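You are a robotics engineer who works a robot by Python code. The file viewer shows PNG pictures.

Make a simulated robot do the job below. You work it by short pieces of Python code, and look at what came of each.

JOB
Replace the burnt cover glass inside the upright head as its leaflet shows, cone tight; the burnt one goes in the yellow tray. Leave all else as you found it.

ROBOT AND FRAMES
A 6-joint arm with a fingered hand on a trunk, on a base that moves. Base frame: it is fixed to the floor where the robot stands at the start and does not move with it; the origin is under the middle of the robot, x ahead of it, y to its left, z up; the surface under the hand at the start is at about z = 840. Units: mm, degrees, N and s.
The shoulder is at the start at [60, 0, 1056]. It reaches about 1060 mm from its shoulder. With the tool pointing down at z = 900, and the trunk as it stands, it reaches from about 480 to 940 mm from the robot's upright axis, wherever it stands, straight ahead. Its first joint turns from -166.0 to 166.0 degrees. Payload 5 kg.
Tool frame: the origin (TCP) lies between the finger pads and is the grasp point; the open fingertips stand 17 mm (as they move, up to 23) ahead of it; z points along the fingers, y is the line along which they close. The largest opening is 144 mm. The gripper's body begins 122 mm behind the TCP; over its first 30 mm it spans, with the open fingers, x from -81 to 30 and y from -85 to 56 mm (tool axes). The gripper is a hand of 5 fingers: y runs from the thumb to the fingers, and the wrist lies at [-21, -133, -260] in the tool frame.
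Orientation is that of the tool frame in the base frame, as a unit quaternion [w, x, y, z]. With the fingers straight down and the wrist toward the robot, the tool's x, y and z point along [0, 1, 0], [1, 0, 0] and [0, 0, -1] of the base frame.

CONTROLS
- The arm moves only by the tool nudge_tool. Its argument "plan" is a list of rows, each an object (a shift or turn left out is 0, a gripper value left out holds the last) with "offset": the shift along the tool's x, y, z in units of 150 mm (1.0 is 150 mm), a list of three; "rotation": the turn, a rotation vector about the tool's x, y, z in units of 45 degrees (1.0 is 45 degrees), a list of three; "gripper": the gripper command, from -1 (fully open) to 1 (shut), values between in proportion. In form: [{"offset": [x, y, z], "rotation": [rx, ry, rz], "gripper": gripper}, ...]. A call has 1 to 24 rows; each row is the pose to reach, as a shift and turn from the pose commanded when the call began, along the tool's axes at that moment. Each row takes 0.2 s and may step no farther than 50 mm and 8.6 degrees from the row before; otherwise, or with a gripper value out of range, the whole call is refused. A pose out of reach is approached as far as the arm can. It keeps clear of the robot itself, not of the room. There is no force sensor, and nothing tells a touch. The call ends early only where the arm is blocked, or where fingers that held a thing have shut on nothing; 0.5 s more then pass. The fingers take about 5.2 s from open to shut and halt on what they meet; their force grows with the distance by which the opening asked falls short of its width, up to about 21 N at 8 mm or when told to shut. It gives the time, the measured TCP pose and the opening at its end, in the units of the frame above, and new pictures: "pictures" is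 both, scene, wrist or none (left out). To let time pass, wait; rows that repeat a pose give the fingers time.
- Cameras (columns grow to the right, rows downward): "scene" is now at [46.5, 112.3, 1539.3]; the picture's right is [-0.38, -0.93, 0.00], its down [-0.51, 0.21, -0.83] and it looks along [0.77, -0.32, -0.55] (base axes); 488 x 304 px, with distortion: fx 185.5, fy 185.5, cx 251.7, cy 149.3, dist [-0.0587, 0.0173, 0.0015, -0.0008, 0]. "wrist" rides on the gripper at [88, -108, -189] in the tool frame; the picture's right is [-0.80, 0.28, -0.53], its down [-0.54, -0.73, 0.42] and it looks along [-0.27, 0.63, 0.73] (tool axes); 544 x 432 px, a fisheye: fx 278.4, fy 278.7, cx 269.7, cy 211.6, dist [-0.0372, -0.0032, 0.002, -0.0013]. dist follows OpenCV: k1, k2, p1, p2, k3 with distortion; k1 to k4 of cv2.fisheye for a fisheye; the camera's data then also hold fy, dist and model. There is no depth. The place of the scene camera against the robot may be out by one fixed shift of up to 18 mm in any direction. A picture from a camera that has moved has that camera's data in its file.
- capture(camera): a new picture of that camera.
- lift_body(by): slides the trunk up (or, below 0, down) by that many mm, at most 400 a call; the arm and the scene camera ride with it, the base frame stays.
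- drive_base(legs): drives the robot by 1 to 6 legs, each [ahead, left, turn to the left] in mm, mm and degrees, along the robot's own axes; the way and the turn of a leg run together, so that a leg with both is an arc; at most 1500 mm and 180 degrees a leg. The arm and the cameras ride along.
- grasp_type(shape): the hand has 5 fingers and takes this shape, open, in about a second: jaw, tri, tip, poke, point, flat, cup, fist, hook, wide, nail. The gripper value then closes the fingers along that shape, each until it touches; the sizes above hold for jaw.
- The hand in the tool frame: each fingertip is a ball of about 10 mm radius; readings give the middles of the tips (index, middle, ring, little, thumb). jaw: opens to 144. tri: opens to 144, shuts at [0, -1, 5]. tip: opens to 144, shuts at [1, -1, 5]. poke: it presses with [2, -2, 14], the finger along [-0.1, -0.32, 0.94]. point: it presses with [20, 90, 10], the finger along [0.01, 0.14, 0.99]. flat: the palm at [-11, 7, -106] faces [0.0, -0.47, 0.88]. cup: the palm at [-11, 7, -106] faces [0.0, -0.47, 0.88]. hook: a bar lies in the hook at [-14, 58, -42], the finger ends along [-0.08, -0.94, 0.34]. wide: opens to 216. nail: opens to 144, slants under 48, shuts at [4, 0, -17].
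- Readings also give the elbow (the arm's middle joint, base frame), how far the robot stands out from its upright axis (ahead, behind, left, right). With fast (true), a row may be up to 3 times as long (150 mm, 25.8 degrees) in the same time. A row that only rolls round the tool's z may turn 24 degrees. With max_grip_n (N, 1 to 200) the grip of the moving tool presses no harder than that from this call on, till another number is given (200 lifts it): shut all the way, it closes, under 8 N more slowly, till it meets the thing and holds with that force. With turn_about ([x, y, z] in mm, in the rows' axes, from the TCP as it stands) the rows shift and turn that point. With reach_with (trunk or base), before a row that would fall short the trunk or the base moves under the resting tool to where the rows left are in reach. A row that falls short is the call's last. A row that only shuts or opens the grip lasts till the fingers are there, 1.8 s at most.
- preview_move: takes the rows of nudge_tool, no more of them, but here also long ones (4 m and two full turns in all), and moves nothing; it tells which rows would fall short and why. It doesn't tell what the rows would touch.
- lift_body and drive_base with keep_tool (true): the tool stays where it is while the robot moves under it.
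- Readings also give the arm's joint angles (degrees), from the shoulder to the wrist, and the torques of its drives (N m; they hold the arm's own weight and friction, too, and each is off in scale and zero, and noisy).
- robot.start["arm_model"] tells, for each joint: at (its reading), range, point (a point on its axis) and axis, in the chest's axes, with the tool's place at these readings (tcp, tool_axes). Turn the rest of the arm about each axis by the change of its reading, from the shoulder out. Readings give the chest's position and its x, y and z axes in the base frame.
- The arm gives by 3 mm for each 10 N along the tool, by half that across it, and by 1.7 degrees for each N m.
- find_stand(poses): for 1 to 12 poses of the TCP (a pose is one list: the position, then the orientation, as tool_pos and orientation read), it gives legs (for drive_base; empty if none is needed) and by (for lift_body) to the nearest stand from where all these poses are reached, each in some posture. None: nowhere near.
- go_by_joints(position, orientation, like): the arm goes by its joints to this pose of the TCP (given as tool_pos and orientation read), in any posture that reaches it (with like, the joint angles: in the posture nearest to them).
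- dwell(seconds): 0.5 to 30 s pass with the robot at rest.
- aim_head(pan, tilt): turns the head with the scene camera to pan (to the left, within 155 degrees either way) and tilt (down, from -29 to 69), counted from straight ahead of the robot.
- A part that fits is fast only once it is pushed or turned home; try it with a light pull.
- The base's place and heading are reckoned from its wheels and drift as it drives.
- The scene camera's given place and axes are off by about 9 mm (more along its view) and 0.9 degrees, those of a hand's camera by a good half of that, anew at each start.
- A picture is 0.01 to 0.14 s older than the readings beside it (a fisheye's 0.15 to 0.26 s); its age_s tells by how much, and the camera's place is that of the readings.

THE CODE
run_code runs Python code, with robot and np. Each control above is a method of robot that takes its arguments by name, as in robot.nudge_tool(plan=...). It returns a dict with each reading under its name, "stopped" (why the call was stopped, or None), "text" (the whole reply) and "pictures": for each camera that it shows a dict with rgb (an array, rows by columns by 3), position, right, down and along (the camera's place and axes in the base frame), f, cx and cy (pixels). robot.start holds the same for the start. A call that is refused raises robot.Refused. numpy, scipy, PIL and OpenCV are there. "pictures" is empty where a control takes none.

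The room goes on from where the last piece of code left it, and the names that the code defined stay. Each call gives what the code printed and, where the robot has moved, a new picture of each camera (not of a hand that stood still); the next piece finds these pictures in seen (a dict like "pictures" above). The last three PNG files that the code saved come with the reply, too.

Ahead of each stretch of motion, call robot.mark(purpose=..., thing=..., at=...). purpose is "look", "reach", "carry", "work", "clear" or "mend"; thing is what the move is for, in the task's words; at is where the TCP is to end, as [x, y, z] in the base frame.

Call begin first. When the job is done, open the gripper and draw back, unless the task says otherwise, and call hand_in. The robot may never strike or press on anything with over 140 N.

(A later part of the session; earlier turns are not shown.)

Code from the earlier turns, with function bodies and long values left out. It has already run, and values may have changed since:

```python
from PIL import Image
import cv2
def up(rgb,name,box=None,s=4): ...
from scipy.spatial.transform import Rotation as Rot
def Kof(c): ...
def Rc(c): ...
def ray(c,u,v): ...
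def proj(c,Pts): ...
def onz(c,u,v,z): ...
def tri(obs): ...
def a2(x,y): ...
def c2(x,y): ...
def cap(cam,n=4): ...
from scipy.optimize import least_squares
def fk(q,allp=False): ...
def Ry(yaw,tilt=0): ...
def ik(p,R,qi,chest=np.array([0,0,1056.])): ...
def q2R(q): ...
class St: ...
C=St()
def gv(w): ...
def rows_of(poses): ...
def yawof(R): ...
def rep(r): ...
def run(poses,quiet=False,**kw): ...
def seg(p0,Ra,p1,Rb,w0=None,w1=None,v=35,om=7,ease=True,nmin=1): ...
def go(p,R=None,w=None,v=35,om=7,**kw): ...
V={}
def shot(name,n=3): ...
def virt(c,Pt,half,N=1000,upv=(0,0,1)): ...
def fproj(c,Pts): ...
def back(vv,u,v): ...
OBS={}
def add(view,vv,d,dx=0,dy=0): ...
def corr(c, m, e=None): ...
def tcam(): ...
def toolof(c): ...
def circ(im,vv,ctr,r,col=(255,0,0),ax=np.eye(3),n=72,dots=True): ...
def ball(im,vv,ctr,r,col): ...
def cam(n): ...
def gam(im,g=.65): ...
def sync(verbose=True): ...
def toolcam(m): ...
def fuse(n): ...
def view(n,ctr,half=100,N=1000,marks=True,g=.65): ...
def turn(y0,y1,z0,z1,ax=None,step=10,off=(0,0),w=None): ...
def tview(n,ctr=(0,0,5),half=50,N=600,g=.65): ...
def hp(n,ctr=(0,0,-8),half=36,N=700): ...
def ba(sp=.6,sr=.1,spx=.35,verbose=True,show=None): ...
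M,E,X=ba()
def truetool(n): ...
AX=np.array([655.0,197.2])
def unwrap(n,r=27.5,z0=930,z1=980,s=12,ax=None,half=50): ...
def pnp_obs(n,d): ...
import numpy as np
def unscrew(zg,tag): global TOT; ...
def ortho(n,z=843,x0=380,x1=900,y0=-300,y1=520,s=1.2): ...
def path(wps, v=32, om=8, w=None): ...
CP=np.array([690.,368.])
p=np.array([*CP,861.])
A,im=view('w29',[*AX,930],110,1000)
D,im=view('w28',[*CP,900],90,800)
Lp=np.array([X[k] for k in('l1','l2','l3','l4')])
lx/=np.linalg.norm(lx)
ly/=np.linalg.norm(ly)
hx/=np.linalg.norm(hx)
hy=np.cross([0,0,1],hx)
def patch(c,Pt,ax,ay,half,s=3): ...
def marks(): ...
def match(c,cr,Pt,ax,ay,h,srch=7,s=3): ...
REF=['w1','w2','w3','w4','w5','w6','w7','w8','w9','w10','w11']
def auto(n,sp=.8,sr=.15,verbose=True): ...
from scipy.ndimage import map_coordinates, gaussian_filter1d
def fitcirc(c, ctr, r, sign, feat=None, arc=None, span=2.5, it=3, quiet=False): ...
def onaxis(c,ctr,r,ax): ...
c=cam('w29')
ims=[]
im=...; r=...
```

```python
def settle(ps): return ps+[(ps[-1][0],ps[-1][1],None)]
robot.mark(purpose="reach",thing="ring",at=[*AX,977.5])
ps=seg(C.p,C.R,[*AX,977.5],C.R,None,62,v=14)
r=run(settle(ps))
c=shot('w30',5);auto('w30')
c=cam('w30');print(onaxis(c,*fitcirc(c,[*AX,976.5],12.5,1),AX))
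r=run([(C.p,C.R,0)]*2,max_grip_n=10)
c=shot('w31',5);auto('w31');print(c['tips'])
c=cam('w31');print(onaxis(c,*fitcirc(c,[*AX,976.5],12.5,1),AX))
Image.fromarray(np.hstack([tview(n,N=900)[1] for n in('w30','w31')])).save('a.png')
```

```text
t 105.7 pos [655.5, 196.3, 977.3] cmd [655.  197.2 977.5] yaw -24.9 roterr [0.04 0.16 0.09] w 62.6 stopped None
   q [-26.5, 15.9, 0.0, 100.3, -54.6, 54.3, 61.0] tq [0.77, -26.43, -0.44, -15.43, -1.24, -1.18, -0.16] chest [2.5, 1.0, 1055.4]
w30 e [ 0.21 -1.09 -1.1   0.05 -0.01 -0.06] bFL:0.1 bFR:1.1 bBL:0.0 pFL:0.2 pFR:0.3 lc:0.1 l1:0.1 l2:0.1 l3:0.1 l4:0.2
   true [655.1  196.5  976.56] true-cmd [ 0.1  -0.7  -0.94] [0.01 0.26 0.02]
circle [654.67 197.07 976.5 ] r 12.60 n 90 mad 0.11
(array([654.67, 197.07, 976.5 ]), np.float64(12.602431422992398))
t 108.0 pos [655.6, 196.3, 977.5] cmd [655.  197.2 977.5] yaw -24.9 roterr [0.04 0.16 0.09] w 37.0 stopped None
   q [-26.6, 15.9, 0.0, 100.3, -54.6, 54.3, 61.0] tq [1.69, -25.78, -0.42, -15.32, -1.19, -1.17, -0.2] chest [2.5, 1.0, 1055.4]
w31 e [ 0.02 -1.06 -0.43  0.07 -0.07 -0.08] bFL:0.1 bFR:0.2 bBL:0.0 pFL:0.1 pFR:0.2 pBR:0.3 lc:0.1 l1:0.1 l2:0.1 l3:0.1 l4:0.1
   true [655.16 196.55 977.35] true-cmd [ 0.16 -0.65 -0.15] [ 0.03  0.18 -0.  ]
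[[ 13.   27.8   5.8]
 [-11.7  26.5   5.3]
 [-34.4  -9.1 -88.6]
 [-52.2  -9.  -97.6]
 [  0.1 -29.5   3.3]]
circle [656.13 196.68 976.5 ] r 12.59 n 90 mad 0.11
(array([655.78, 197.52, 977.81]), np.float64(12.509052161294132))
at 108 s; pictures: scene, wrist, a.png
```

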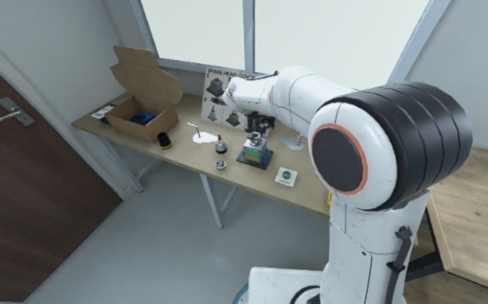

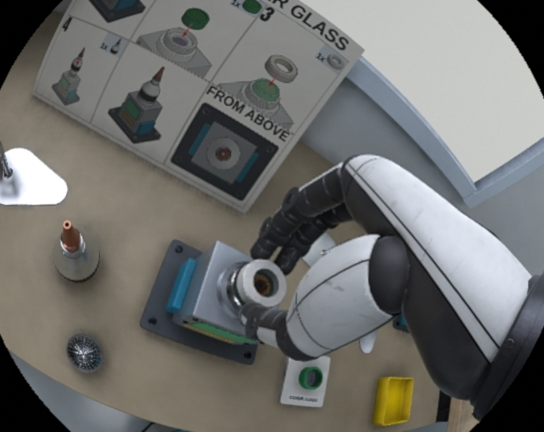

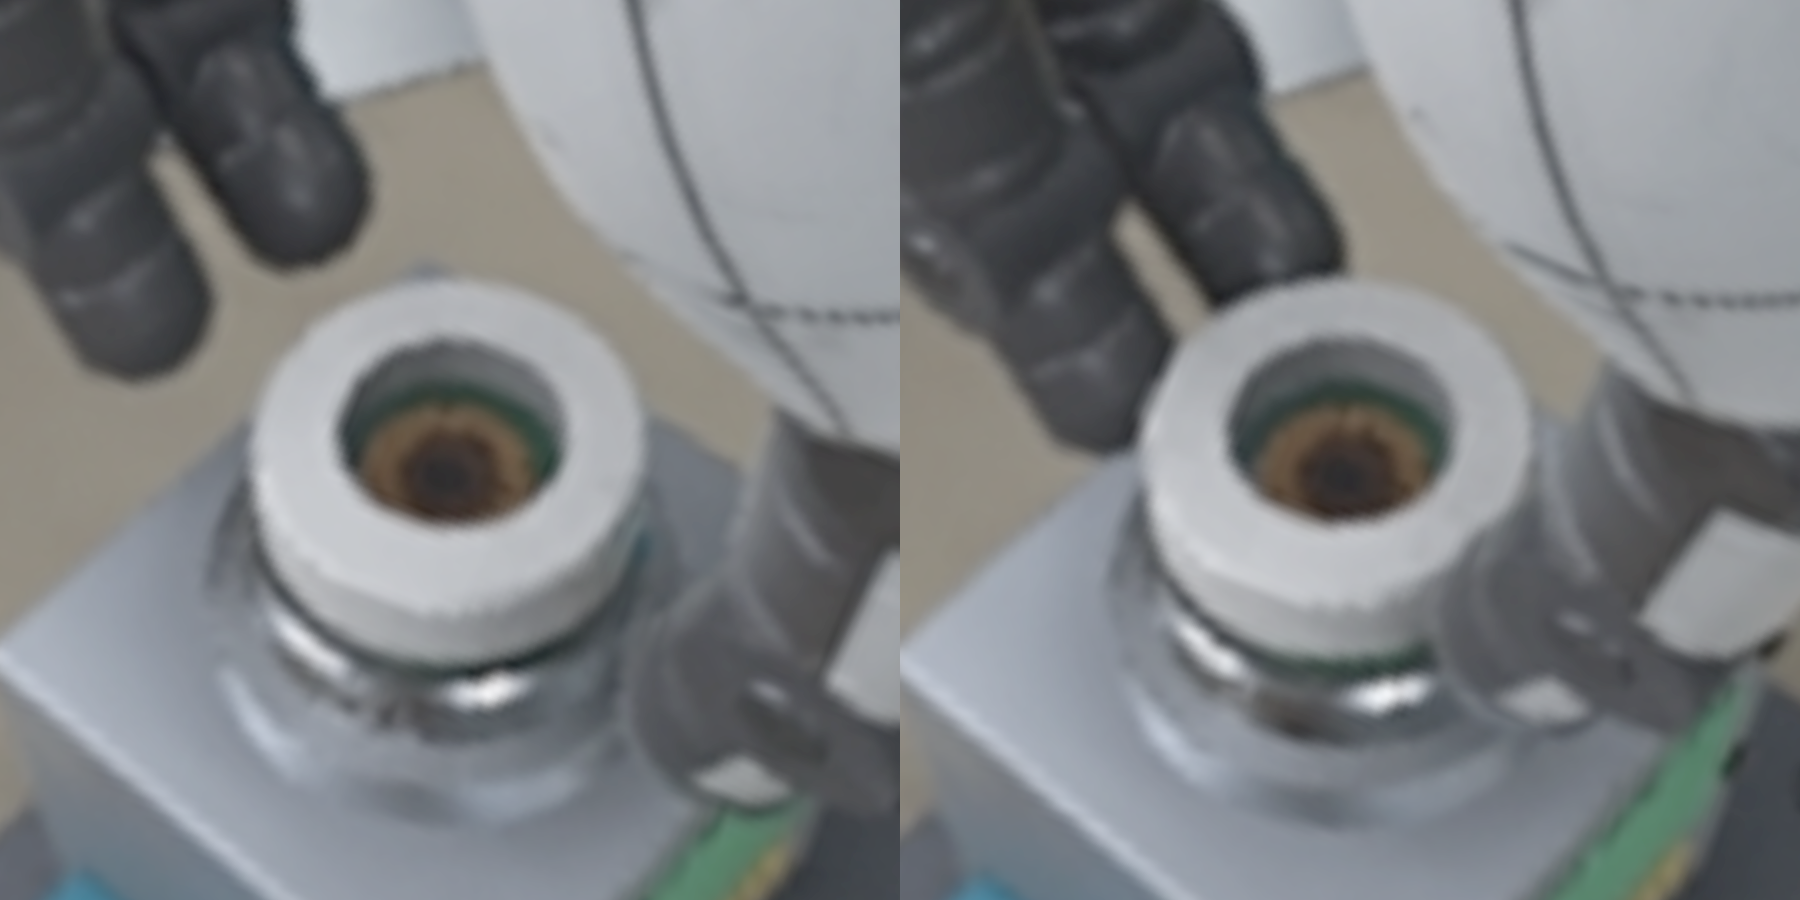

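```python
RP=np.array([650.,25.])
robot.mark(purpose="carry",thing="ring",at=[*RP,857])
r=run(settle([(np.array([*AX,z]),C.R,None) for z in (979.5,982.5,986.5,992,999,1005)]))
c=shot('w32',5);auto('w32');print(c['tips'][[0,1,4]])
Image.fromarray(np.hstack([tview(n,(0,0,15),N=900)[1] for n in('w31','w32')])).save('a.png')
```

```text
t 109.6 pos [656.1, 197.7, 1005.4] cmd [ 655.   197.2 1005. ] yaw -24.9 roterr [0.04 0.16 0.09] w 36.9 stopped None
   q [-26.6, 14.5, 0.0, 98.2, -53.6, 57.6, 57.0] tq [0.46, -24.41, 0.49, -15.53, -1.16, -1.21, -0.22] chest [2.4, 0.9, 1055.4]
w32 e [ 0.51  0.6  -3.04  0.06  0.02 -0.08] bFL:0.1 bFR:0.1 bBL:0.0 pFL:0.2 pFR:0.1 lc:0.1 l1:0.1 l2:0.1 l3:0.1 l4:0.1
   true [ 655.17  196.86 1001.79] true-cmd [ 0.17 -0.34 -3.21] [0.12 0.25 0.02]
[[ 13.   27.8   5.8]
 [-11.7  26.5   5.3]
 [  0.1 -29.5   3.3]]
at 110 s; pictures: scene, wrist, a.png
```

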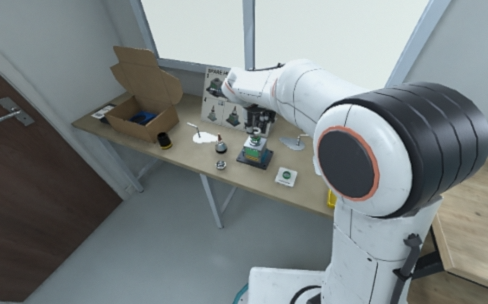

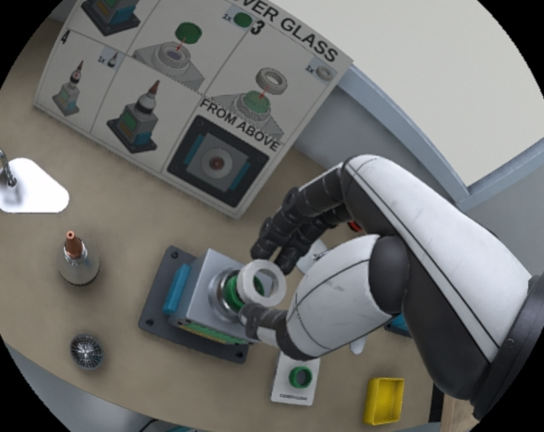

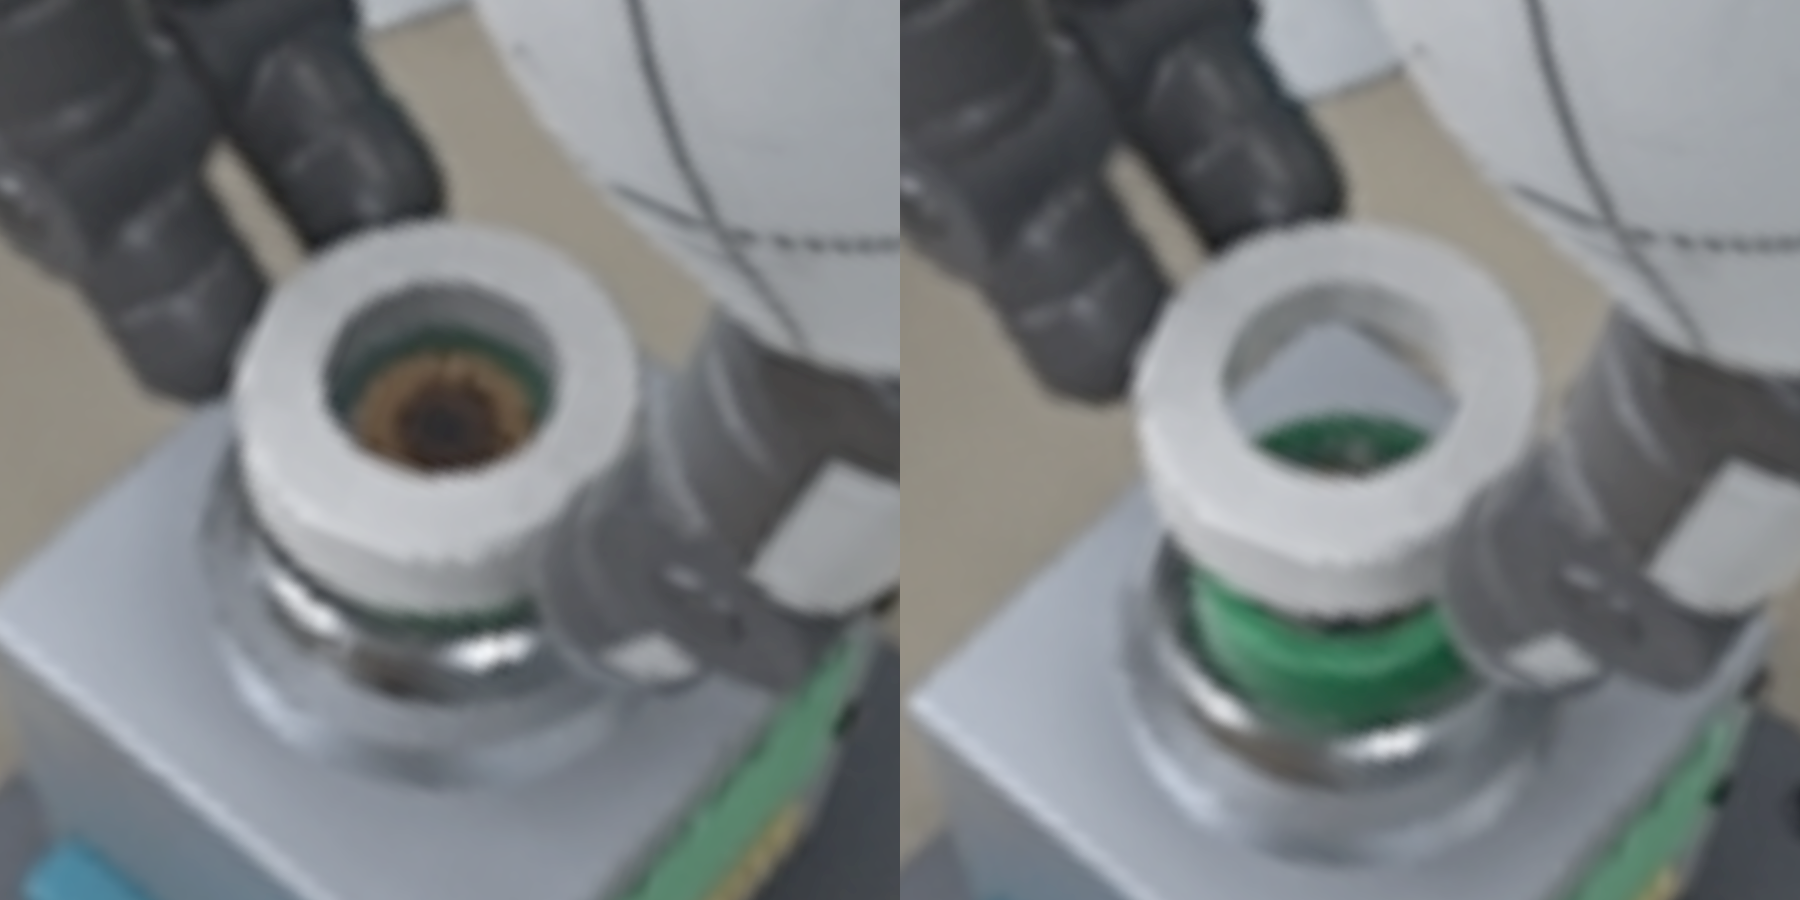

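```python
RP=np.array([545.,-32.])
robot.mark(purpose="carry",thing="ring",at=[*RP,857])
ps=path([(615,100,1005,-17),(555,-15,945,-7),(*RP,895,-5),(*RP,870,-5)],v=30)
print(len(ps),robot.preview_move(plan=rows_of(ps[:24]))['text'])
ps+=[(np.array([*RP,z]),Ry(-5),None) for z in (865,861.5,859,857.5,856.5)]
r=run(ps)
c=shot('w33',5);auto('w33',1.5,.3);print(c['tips'][[0,1,4]],toolof(c)[0])
Image.fromarray(np.hstack([tview(n,(0,0,15),N=900)[1] for n in('w32','w33')])).save('a.png')
```

```text
13 every row is in reach
fingertips at the last pose, as now bent (base frame): [[573.0, -22.0, 865.0], [571.0, -46.0, 865.0], [535.0, -66.0, 963.0], [532.0, -83.0, 970.0], [515.0, -30.0, 866.0]]
t 114.1 pos [544.9, -31.8, 858.1] cmd [545.  -32.  856.5] yaw -5.1 roterr [-0.16  0.01 -0.11] w 36.5 stopped None
   q [6.8, 3.1, 0.0, 136.8, 15.0, 3.6, -18.2] tq [1.46, -16.8, -0.24, -11.25, 0.22, -1.86, -0.12] chest [-1.2, -0.0, 1054.9]
w33 e [-2.37  0.92 -1.09 -0.1  -0.3  -0.02] bFL:0.4 bBR:0.1 pFL:0.2 pFR:0.4 pBR:0.3 pBL:0.1 l3:0.2 s3:0.8
   true [544.48 -32.56 857.97] true-cmd [-0.52 -0.56  1.47] [-0.21 -0.23 -0.14]
[[ 13.   27.8   5.8]
 [-11.7  26.5   5.3]
 [  1.4 -30.1   3.9]] [545.87 -33.13 858.41]
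at 114 s; pictures: scene, wrist, a.png
```

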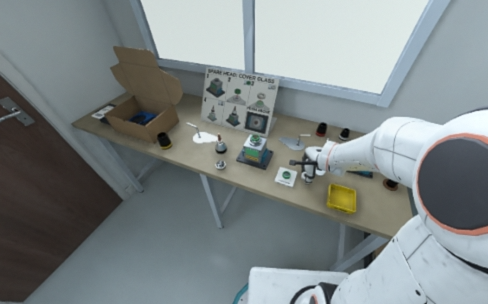

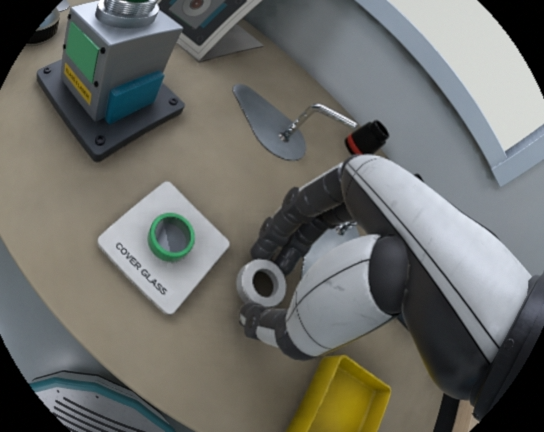

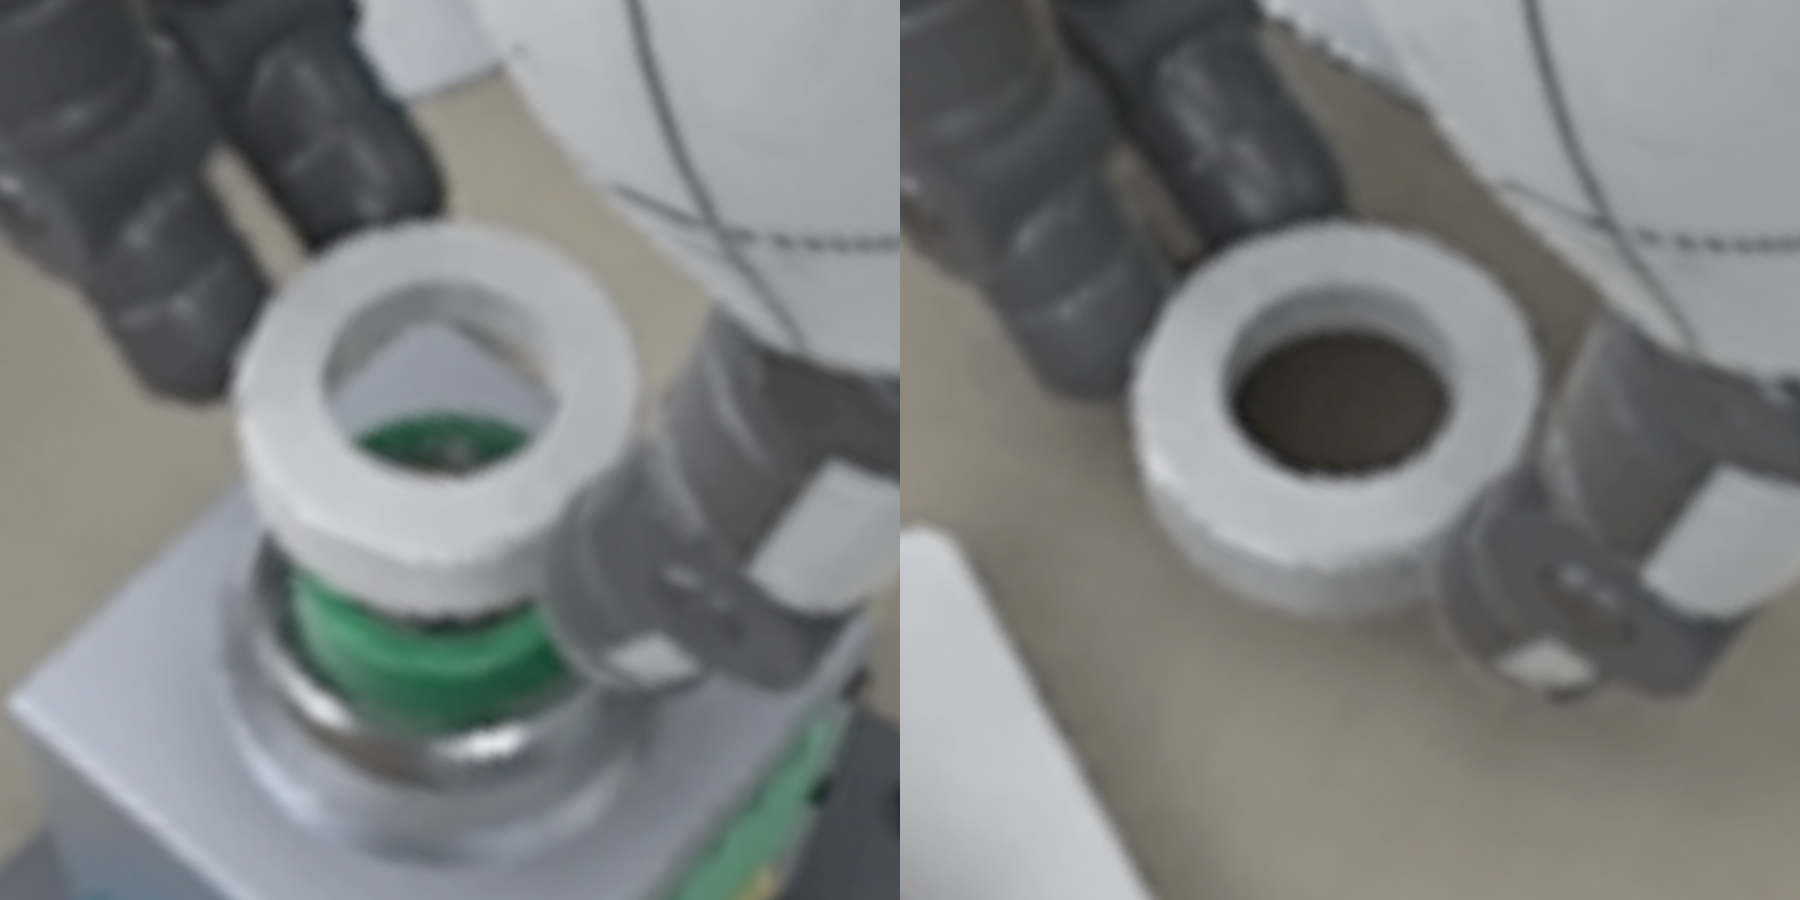

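```python
robot.mark(purpose="clear",thing="ring",at=[*RP,900])
p=np.array([*RP,858.])
r=run([(p,C.R,None),(p,C.R,58),(p,C.R,58)]);assert r['width']>52
c=shot('w34',6);auto('w34');print(c['tips'][[0,1,4]],toolof(c)[0])
robot.mark(purpose="reach",thing="burnt cover glass",at=[*AX,973])
r=run(path([(*RP,900,-7),(565,5,985,-13),(590,55,1010,-17)],v=28))
r=robot.dwell(seconds=.5);C.last=r
c=shot('w35',6);auto('w35')
Image.fromarray(np.hstack([tview('w34',(0,0,15),N=900)[1],view('w34',[545,55,853],35,900,False,.9)[1]])).save('a.png')
A,im=view('w35',[*AX,958],40,900,False,.9);Image.fromarray(np.hstack([im,view('w34',[*AX,950],50,900,False,.9)[1]])).save('b.png')
```

```text
t 115.7 pos [544.9, -31.5, 858.2] cmd [545. -32. 858.] yaw -5.1 roterr [-0.08 -0.08 -0.11] w 59.2 stopped None
   q [6.8, 3.0, 0.0, 137.0, 16.0, 3.5, -19.2] tq [1.08, -17.63, 0.33, -12.44, 0.37, -1.93, -0.17] chest [-0.9, -0.0, 1054.8]
w34 e [-1.52  0.77 -0.6  -0.03 -0.11  0.01] bFL:0.3 bBR:0.1 pFL:0.2 pFR:0.2 pBR:0.3 pBL:0.1 l3:0.3 s3:0.9
   true [544.74 -32.09 858.14] true-cmd [-0.26 -0.09  0.14] [-0.11 -0.14 -0.1 ]
[[ 11.5  38.8   5.5]
 [-11.5  39.3   5. ]
 [  0.5 -42.1   4.2]] [545.86 -32.78 858.51]
t 118.0 pos [589.7, 55.3, 1009.9] cmd [ 590.   55. 1010.] yaw -17.1 roterr [-0.3   0.21 -0.09] w 59.2 stopped None
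   q [-10.7, -3.7, 0.0, 119.1, -40.1, 40.3, 37.3] tq [1.0, -17.96, -0.48, -16.03, -0.54, -1.72, -0.15] chest [-0.9, 0.3, 1054.8]
w35 e [-0.35  0.03  0.35 -0.    0.02 -0.09] bFL:0.1 bFR:0.2 bBR:0.1 pFL:0.4 pFR:0.4 pBR:0.4 pBL:0.3 lc:0.0 l1:0.2 l2:0.2 l3:0.2 l4:0.1 s1:0.1 s2:0.1 s3:0.3 s4:0.2
   true [ 589.74   55.9  1009.97] true-cmd [-0.26  0.9  -0.03] [-0.13  0.14  0.14]
at 118 s; pictures: scene, wrist, a.png, b.png
```

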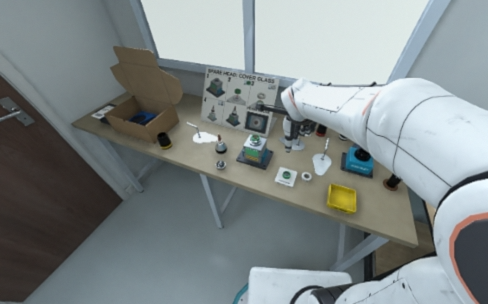

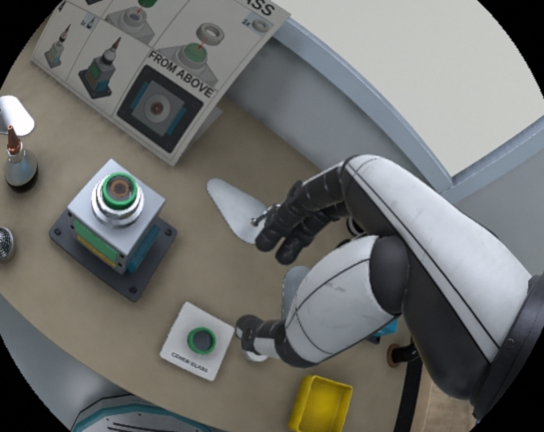

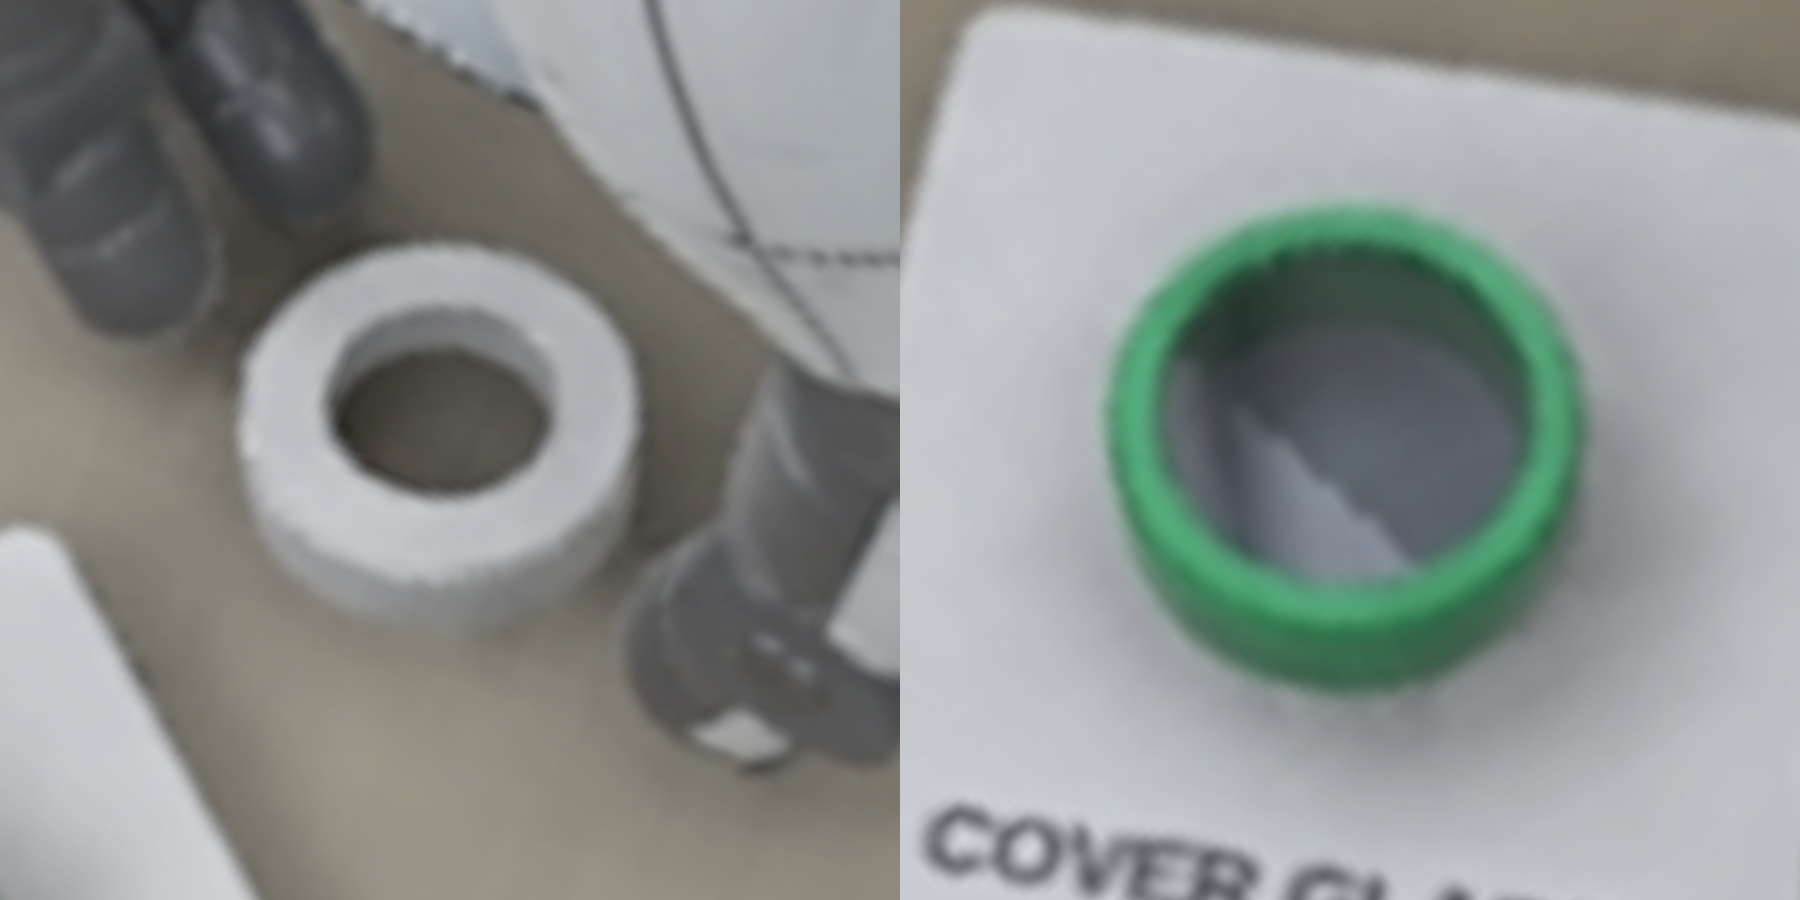

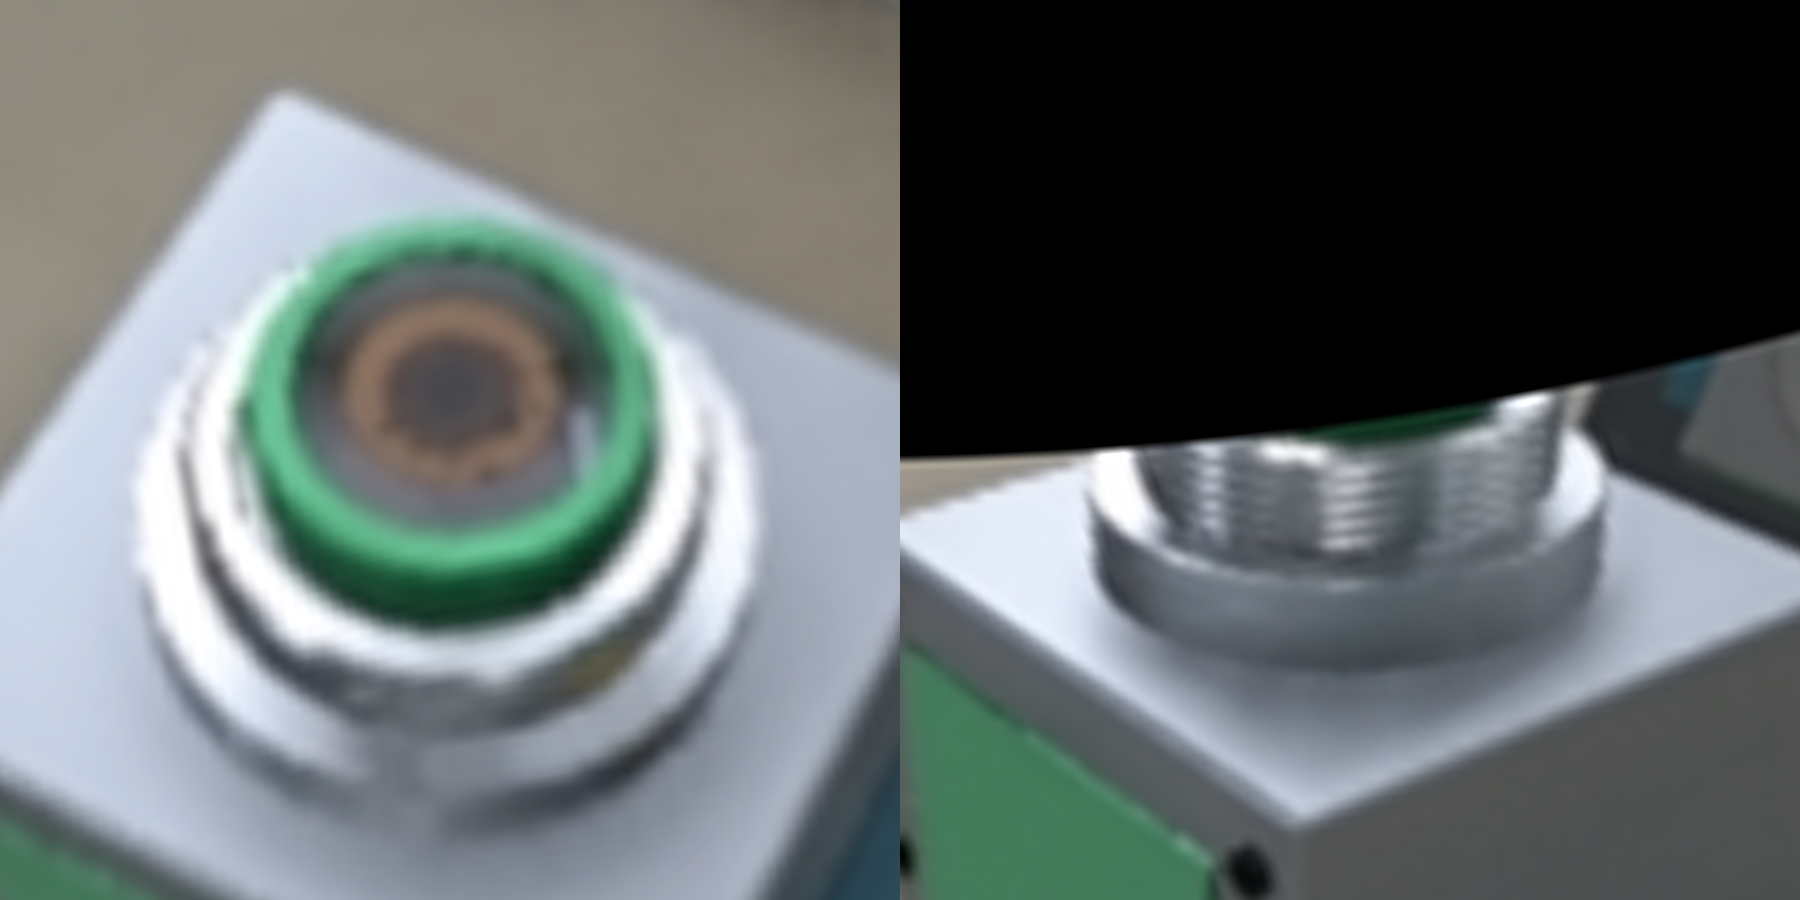

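```python
grn=lambda im:(im[...,1]-(im[...,0]+im[...,2])/2)
c=cam('w35')
print('old outer',onaxis(c,*fitcirc(c,[*AX,970],17.7,-1,grn,arc=[(90,270)]),AX))
print('old inner',onaxis(c,*fitcirc(c,[*AX,970],14,1,grn),AX))
rs=[]
for n in ('w34','w35','w9','w24','w1','w31'):
    c=cam(n);ctr,r=fitcirc(c,[545,55,862],14,1,grn);rs.append((c,*fproj(c,ctr)[0]))
    fitcirc(c,[545,55,862],17.7,-1,grn,arc=[(90,270)]);fitcirc(c,[545,55,847],17.7,-1,grn,arc=[(-80,80)])
print(tri(rs))
c=cam('w34');fitcirc(c,[*RP,855],12.5,1);fitcirc(c,[*RP,855],21.7,-1,arc=[(90,270)])
ims=[]
for n in ('w35','w34'):
    vv,im=view(n,[*AX,958],40,900,False,.9)
    for z,r,col in ((970,17.7,(255,0,0)),(959,22,(0,0,255)),(959,19,(0,0,0)),(947,22,(255,255,0)),(947,28,(255,0,255)),(937,28,(0,255,255))): circ(im,vv,[*AX,z],r,col,n=60)
    ims.append(im)
Image.fromarray(np.hstack(ims)).save('a.png')
```

```text
circle [654.46 196.94 970.  ] r 17.38 n 45 mad 0.10
old outer (array([655.03, 197.04, 969.  ]), np.float64(17.45228860286581))
circle [654.31 196.87 970.  ] r 13.73 n 90 mad 0.11
old inner (array([655.04, 197.  , 968.72]), np.float64(13.804448713382856))
circle [544.16  55.54 862.  ] r 14.12 n 90 mad 0.09
circle [544.3   55.47 862.  ] r 17.36 n 45 mad 0.09
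circle [543.7   55.58 847.  ] r 16.36 n 40 mad 0.21
circle [544.27  56.1  862.  ] r 13.38 n 90 mad 0.20
circle [544.48  55.91 862.  ] r 18.00 n 45 mad 0.11
circle [545.17  52.44 847.  ] r 18.16 n 40 mad 0.20
circle [544.97  55.46 862.  ] r 13.64 n 90 mad 0.11
circle [544.86  55.53 862.  ] r 17.48 n 45 mad 0.10
circle [541.52  55.26 847.  ] r 18.23 n 40 mad 0.23
circle [545.2   55.65 862.  ] r 13.47 n 90 mad 0.15
circle [544.86  55.69 862.  ] r 17.69 n 45 mad 0.12
circle [542.1   55.36 847.  ] r 18.37 n 40 mad 0.14
circle [544.1   55.94 862.  ] r 12.79 n 90 mad 0.17
circle [544.21  56.07 862.  ] r 18.23 n 45 mad 0.23
circle [544.85  54.28 847.  ] r 17.99 n 40 mad 0.15
circle [544.85  57.21 862.  ] r 12.82 n 90 mad 0.28
circle [544.6   56.93 862.  ] r 18.02 n 45 mad 0.21
circle [544.1   55.06 847.  ] r 16.56 n 40 mad 0.30
(array([544.54,  55.54, 860.3 ]), [0.42008078277205196, 0.1626480691975313, 0.14440496196960245, 0.19123112882272483, 0.29511087615029036, 0.18707959365822416])
circle [544.66 -30.62 855.  ] r 12.50 n 90 mad 0.10
circle [544.57 -30.29 855.  ] r 20.93 n 45 mad 0.09
at 118 s; pictures: a.png
```

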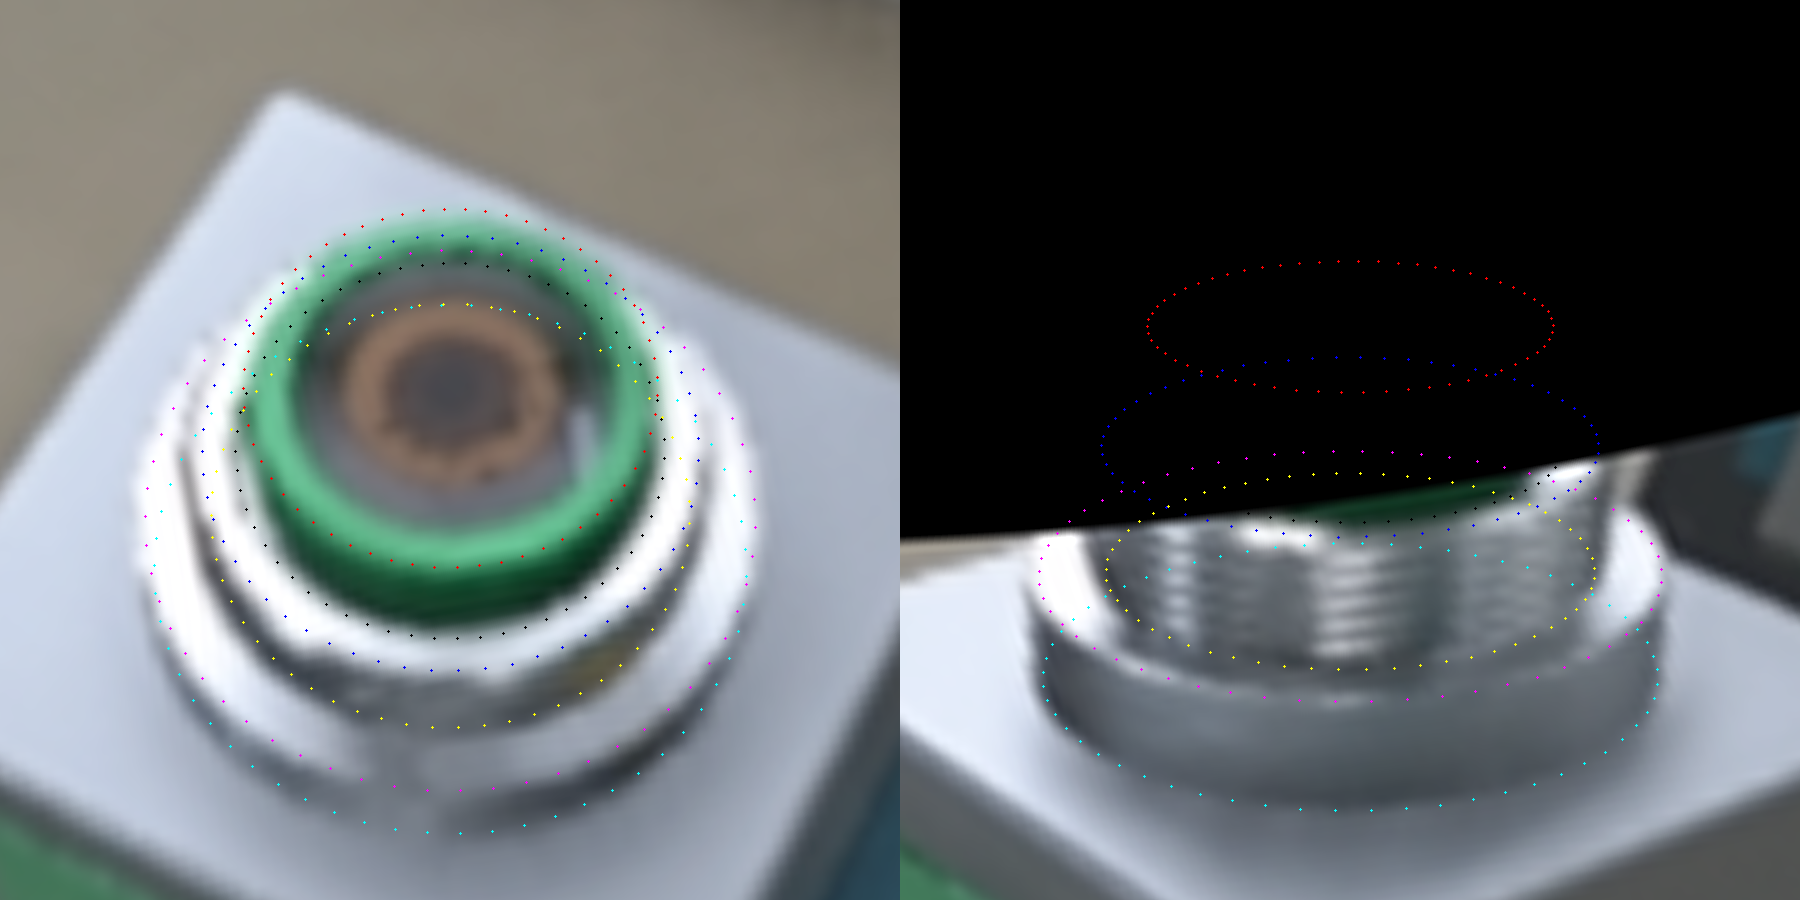

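```python
robot.mark(purpose="reach",thing="burnt cover glass",at=[*AX,972.7])
ps=path([(640,165,1012,-23),(*AX,995,-25),(*AX,982,-25)],v=28,w=54)+[(np.array([*AX,z]),Ry(-25),None) for z in (977,974,972.7,972.7)]
r=run(ps)
c=shot('w36',5);auto('w36')
c=cam('w36');print(onaxis(c,*fitcirc(c,[*AX,969],13.8,1,grn),AX))
r=run([(C.p,C.R,0)]*2,max_grip_n=9)
c=shot('w37',5);auto('w37');print(c['tips'][[0,1,4]])
c=cam('w37');print(onaxis(c,*fitcirc(c,[*AX,969],13.8,1,grn),AX))
Image.fromarray(np.hstack([tview(n,(0,0,8),40,N=900)[1] for n in('w36','w37')])).save('a.png')
```

```text
t 121.7 pos [655.0, 196.9, 971.9] cmd [655.  197.2 972.7] yaw -24.9 roterr [-0.16  0.04  0.09] w 54.6 stopped None
   q [-26.6, 16.1, 0.0, 100.9, -55.3, 53.5, 62.2] tq [0.92, -24.91, 0.37, -15.03, -1.1, -1.11, -0.17] chest [-0.6, 1.0, 1055.6]
w36 e [ 0.23  0.52 -1.47  0.09 -0.   -0.08] bFL:0.2 bFR:0.3 bBL:0.1 pFL:0.3 pFR:0.2 pBR:1.4 lc:0.1 l1:0.2 l2:0.1 l3:0.2 l4:0.1 s3:0.9
   true [655.13 197.21 971.97] true-cmd [ 0.13  0.01 -0.73] [-0.15 -0.01  0.12]
circle [655.43 197.89 969.  ] r 13.87 n 90 mad 0.11
(array([655.61, 197.45, 968.31]), np.float64(13.91626119836718))
t 123.6 pos [654.5, 196.9, 973.2] cmd [655.  197.2 972.7] yaw -24.9 roterr [-0.16  0.04  0.09] w 29.6 stopped None
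   q [-26.7, 16.1, 0.0, 100.8, -55.3, 53.6, 62.0] tq [0.85, -24.86, 0.16, -14.15, -0.82, -0.78, -0.33] chest [-0.6, 1.0, 1055.6]
w37 e [ 0.6   0.57 -0.92  0.01 -0.05 -0.16] bFL:0.1 bFR:0.3 bBL:0.1 pFL:0.1 pFR:0.1 pBR:0.2 lc:0.0 l1:0.2 l2:0.1 l3:0.1 l4:0.2 s3:0.8
   true [655.26 196.65 972.64] true-cmd [ 0.26 -0.55 -0.06] [-0.17 -0.01  0.06]
[[ 11.5  23.8   5.9]
 [-12.5  25.4   5.7]
 [  0.6 -26.1   4.1]]
circle [656.05 197.41 969.  ] r 13.63 n 90 mad 0.19
(array([655.97, 197.6 , 969.3 ]), np.float64(13.60898125707796))
at 124 s; pictures: scene, wrist, a.png
```

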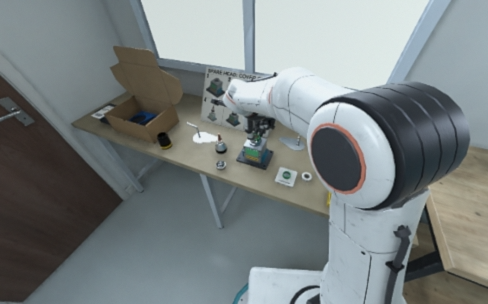

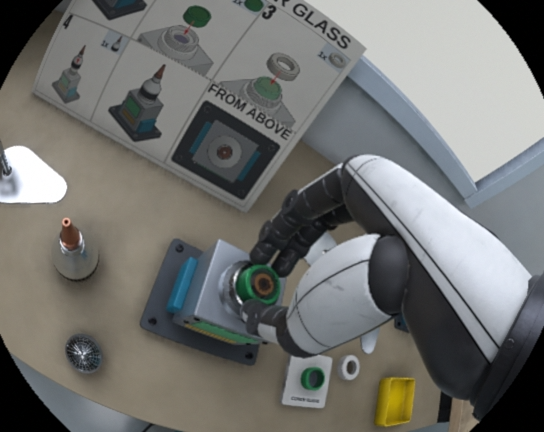

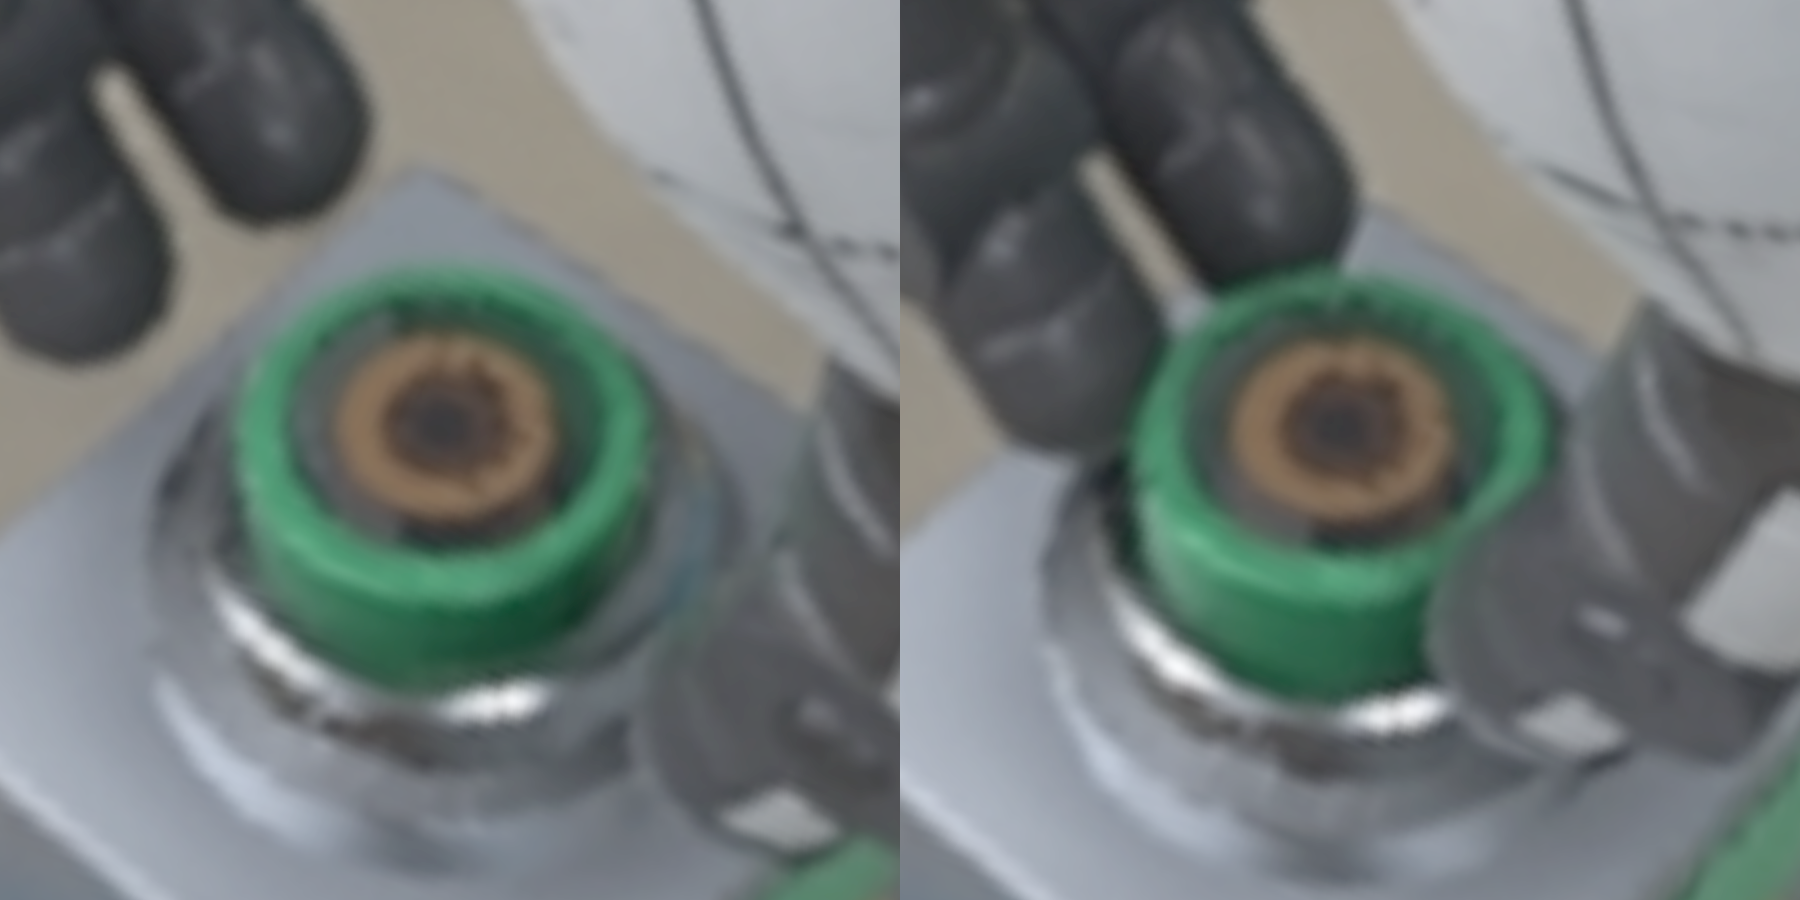

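```python
robot.mark(purpose="carry",thing="burnt cover glass",at=[440,-155,868])
r=run(settle([(np.array([*AX,z]),C.R,None) for z in (974.5,977,980.5,985,991,996)]))
c=shot('w38',5);auto('w38',2,.3);print(c['tips'][[0,1,4]])
Image.fromarray(np.hstack([tview(n,(0,0,12),40,N=900)[1] for n in('w37','w38')])).save('a.png')
T={n:virt(cam(n),[440,-155,865],90,600,(1,0,0)) for n in ('w0','w35','w37')}
Image.fromarray(np.hstack([T[n]['rgb'] for n in T])).save('b.png')
```

```text
t 125.1 pos [654.5, 196.3, 995.9] cmd [655.  197.2 996. ] yaw -24.9 roterr [-0.16  0.04  0.09] w 27.8 stopped None
   q [-26.7, 14.7, 0.0, 99.3, -54.4, 56.3, 58.8] tq [1.24, -25.45, -0.1, -15.15, -1.21, -1.06, -0.27] chest [-0.7, 1.1, 1055.6]
w38 e [ 1.65 -0.42 -2.65  0.17 -0.   -0.08] bFL:0.2 bFR:0.1 bBL:0.1 pFL:0.2 pFR:0.0 pBR:0.2 lc:0.1 l1:0.1 l2:0.1 l3:0.1 l4:0.1
   true [655.08 196.9  992.58] true-cmd [ 0.08 -0.3  -3.42] [-0.09 -0.03  0.13]
[[ 13.1  23.9   6.5]
 [-11.5  22.8   5.2]
 [ -0.6 -27.7   3.2]]
at 125 s; pictures: scene, wrist, a.png, b.png
```

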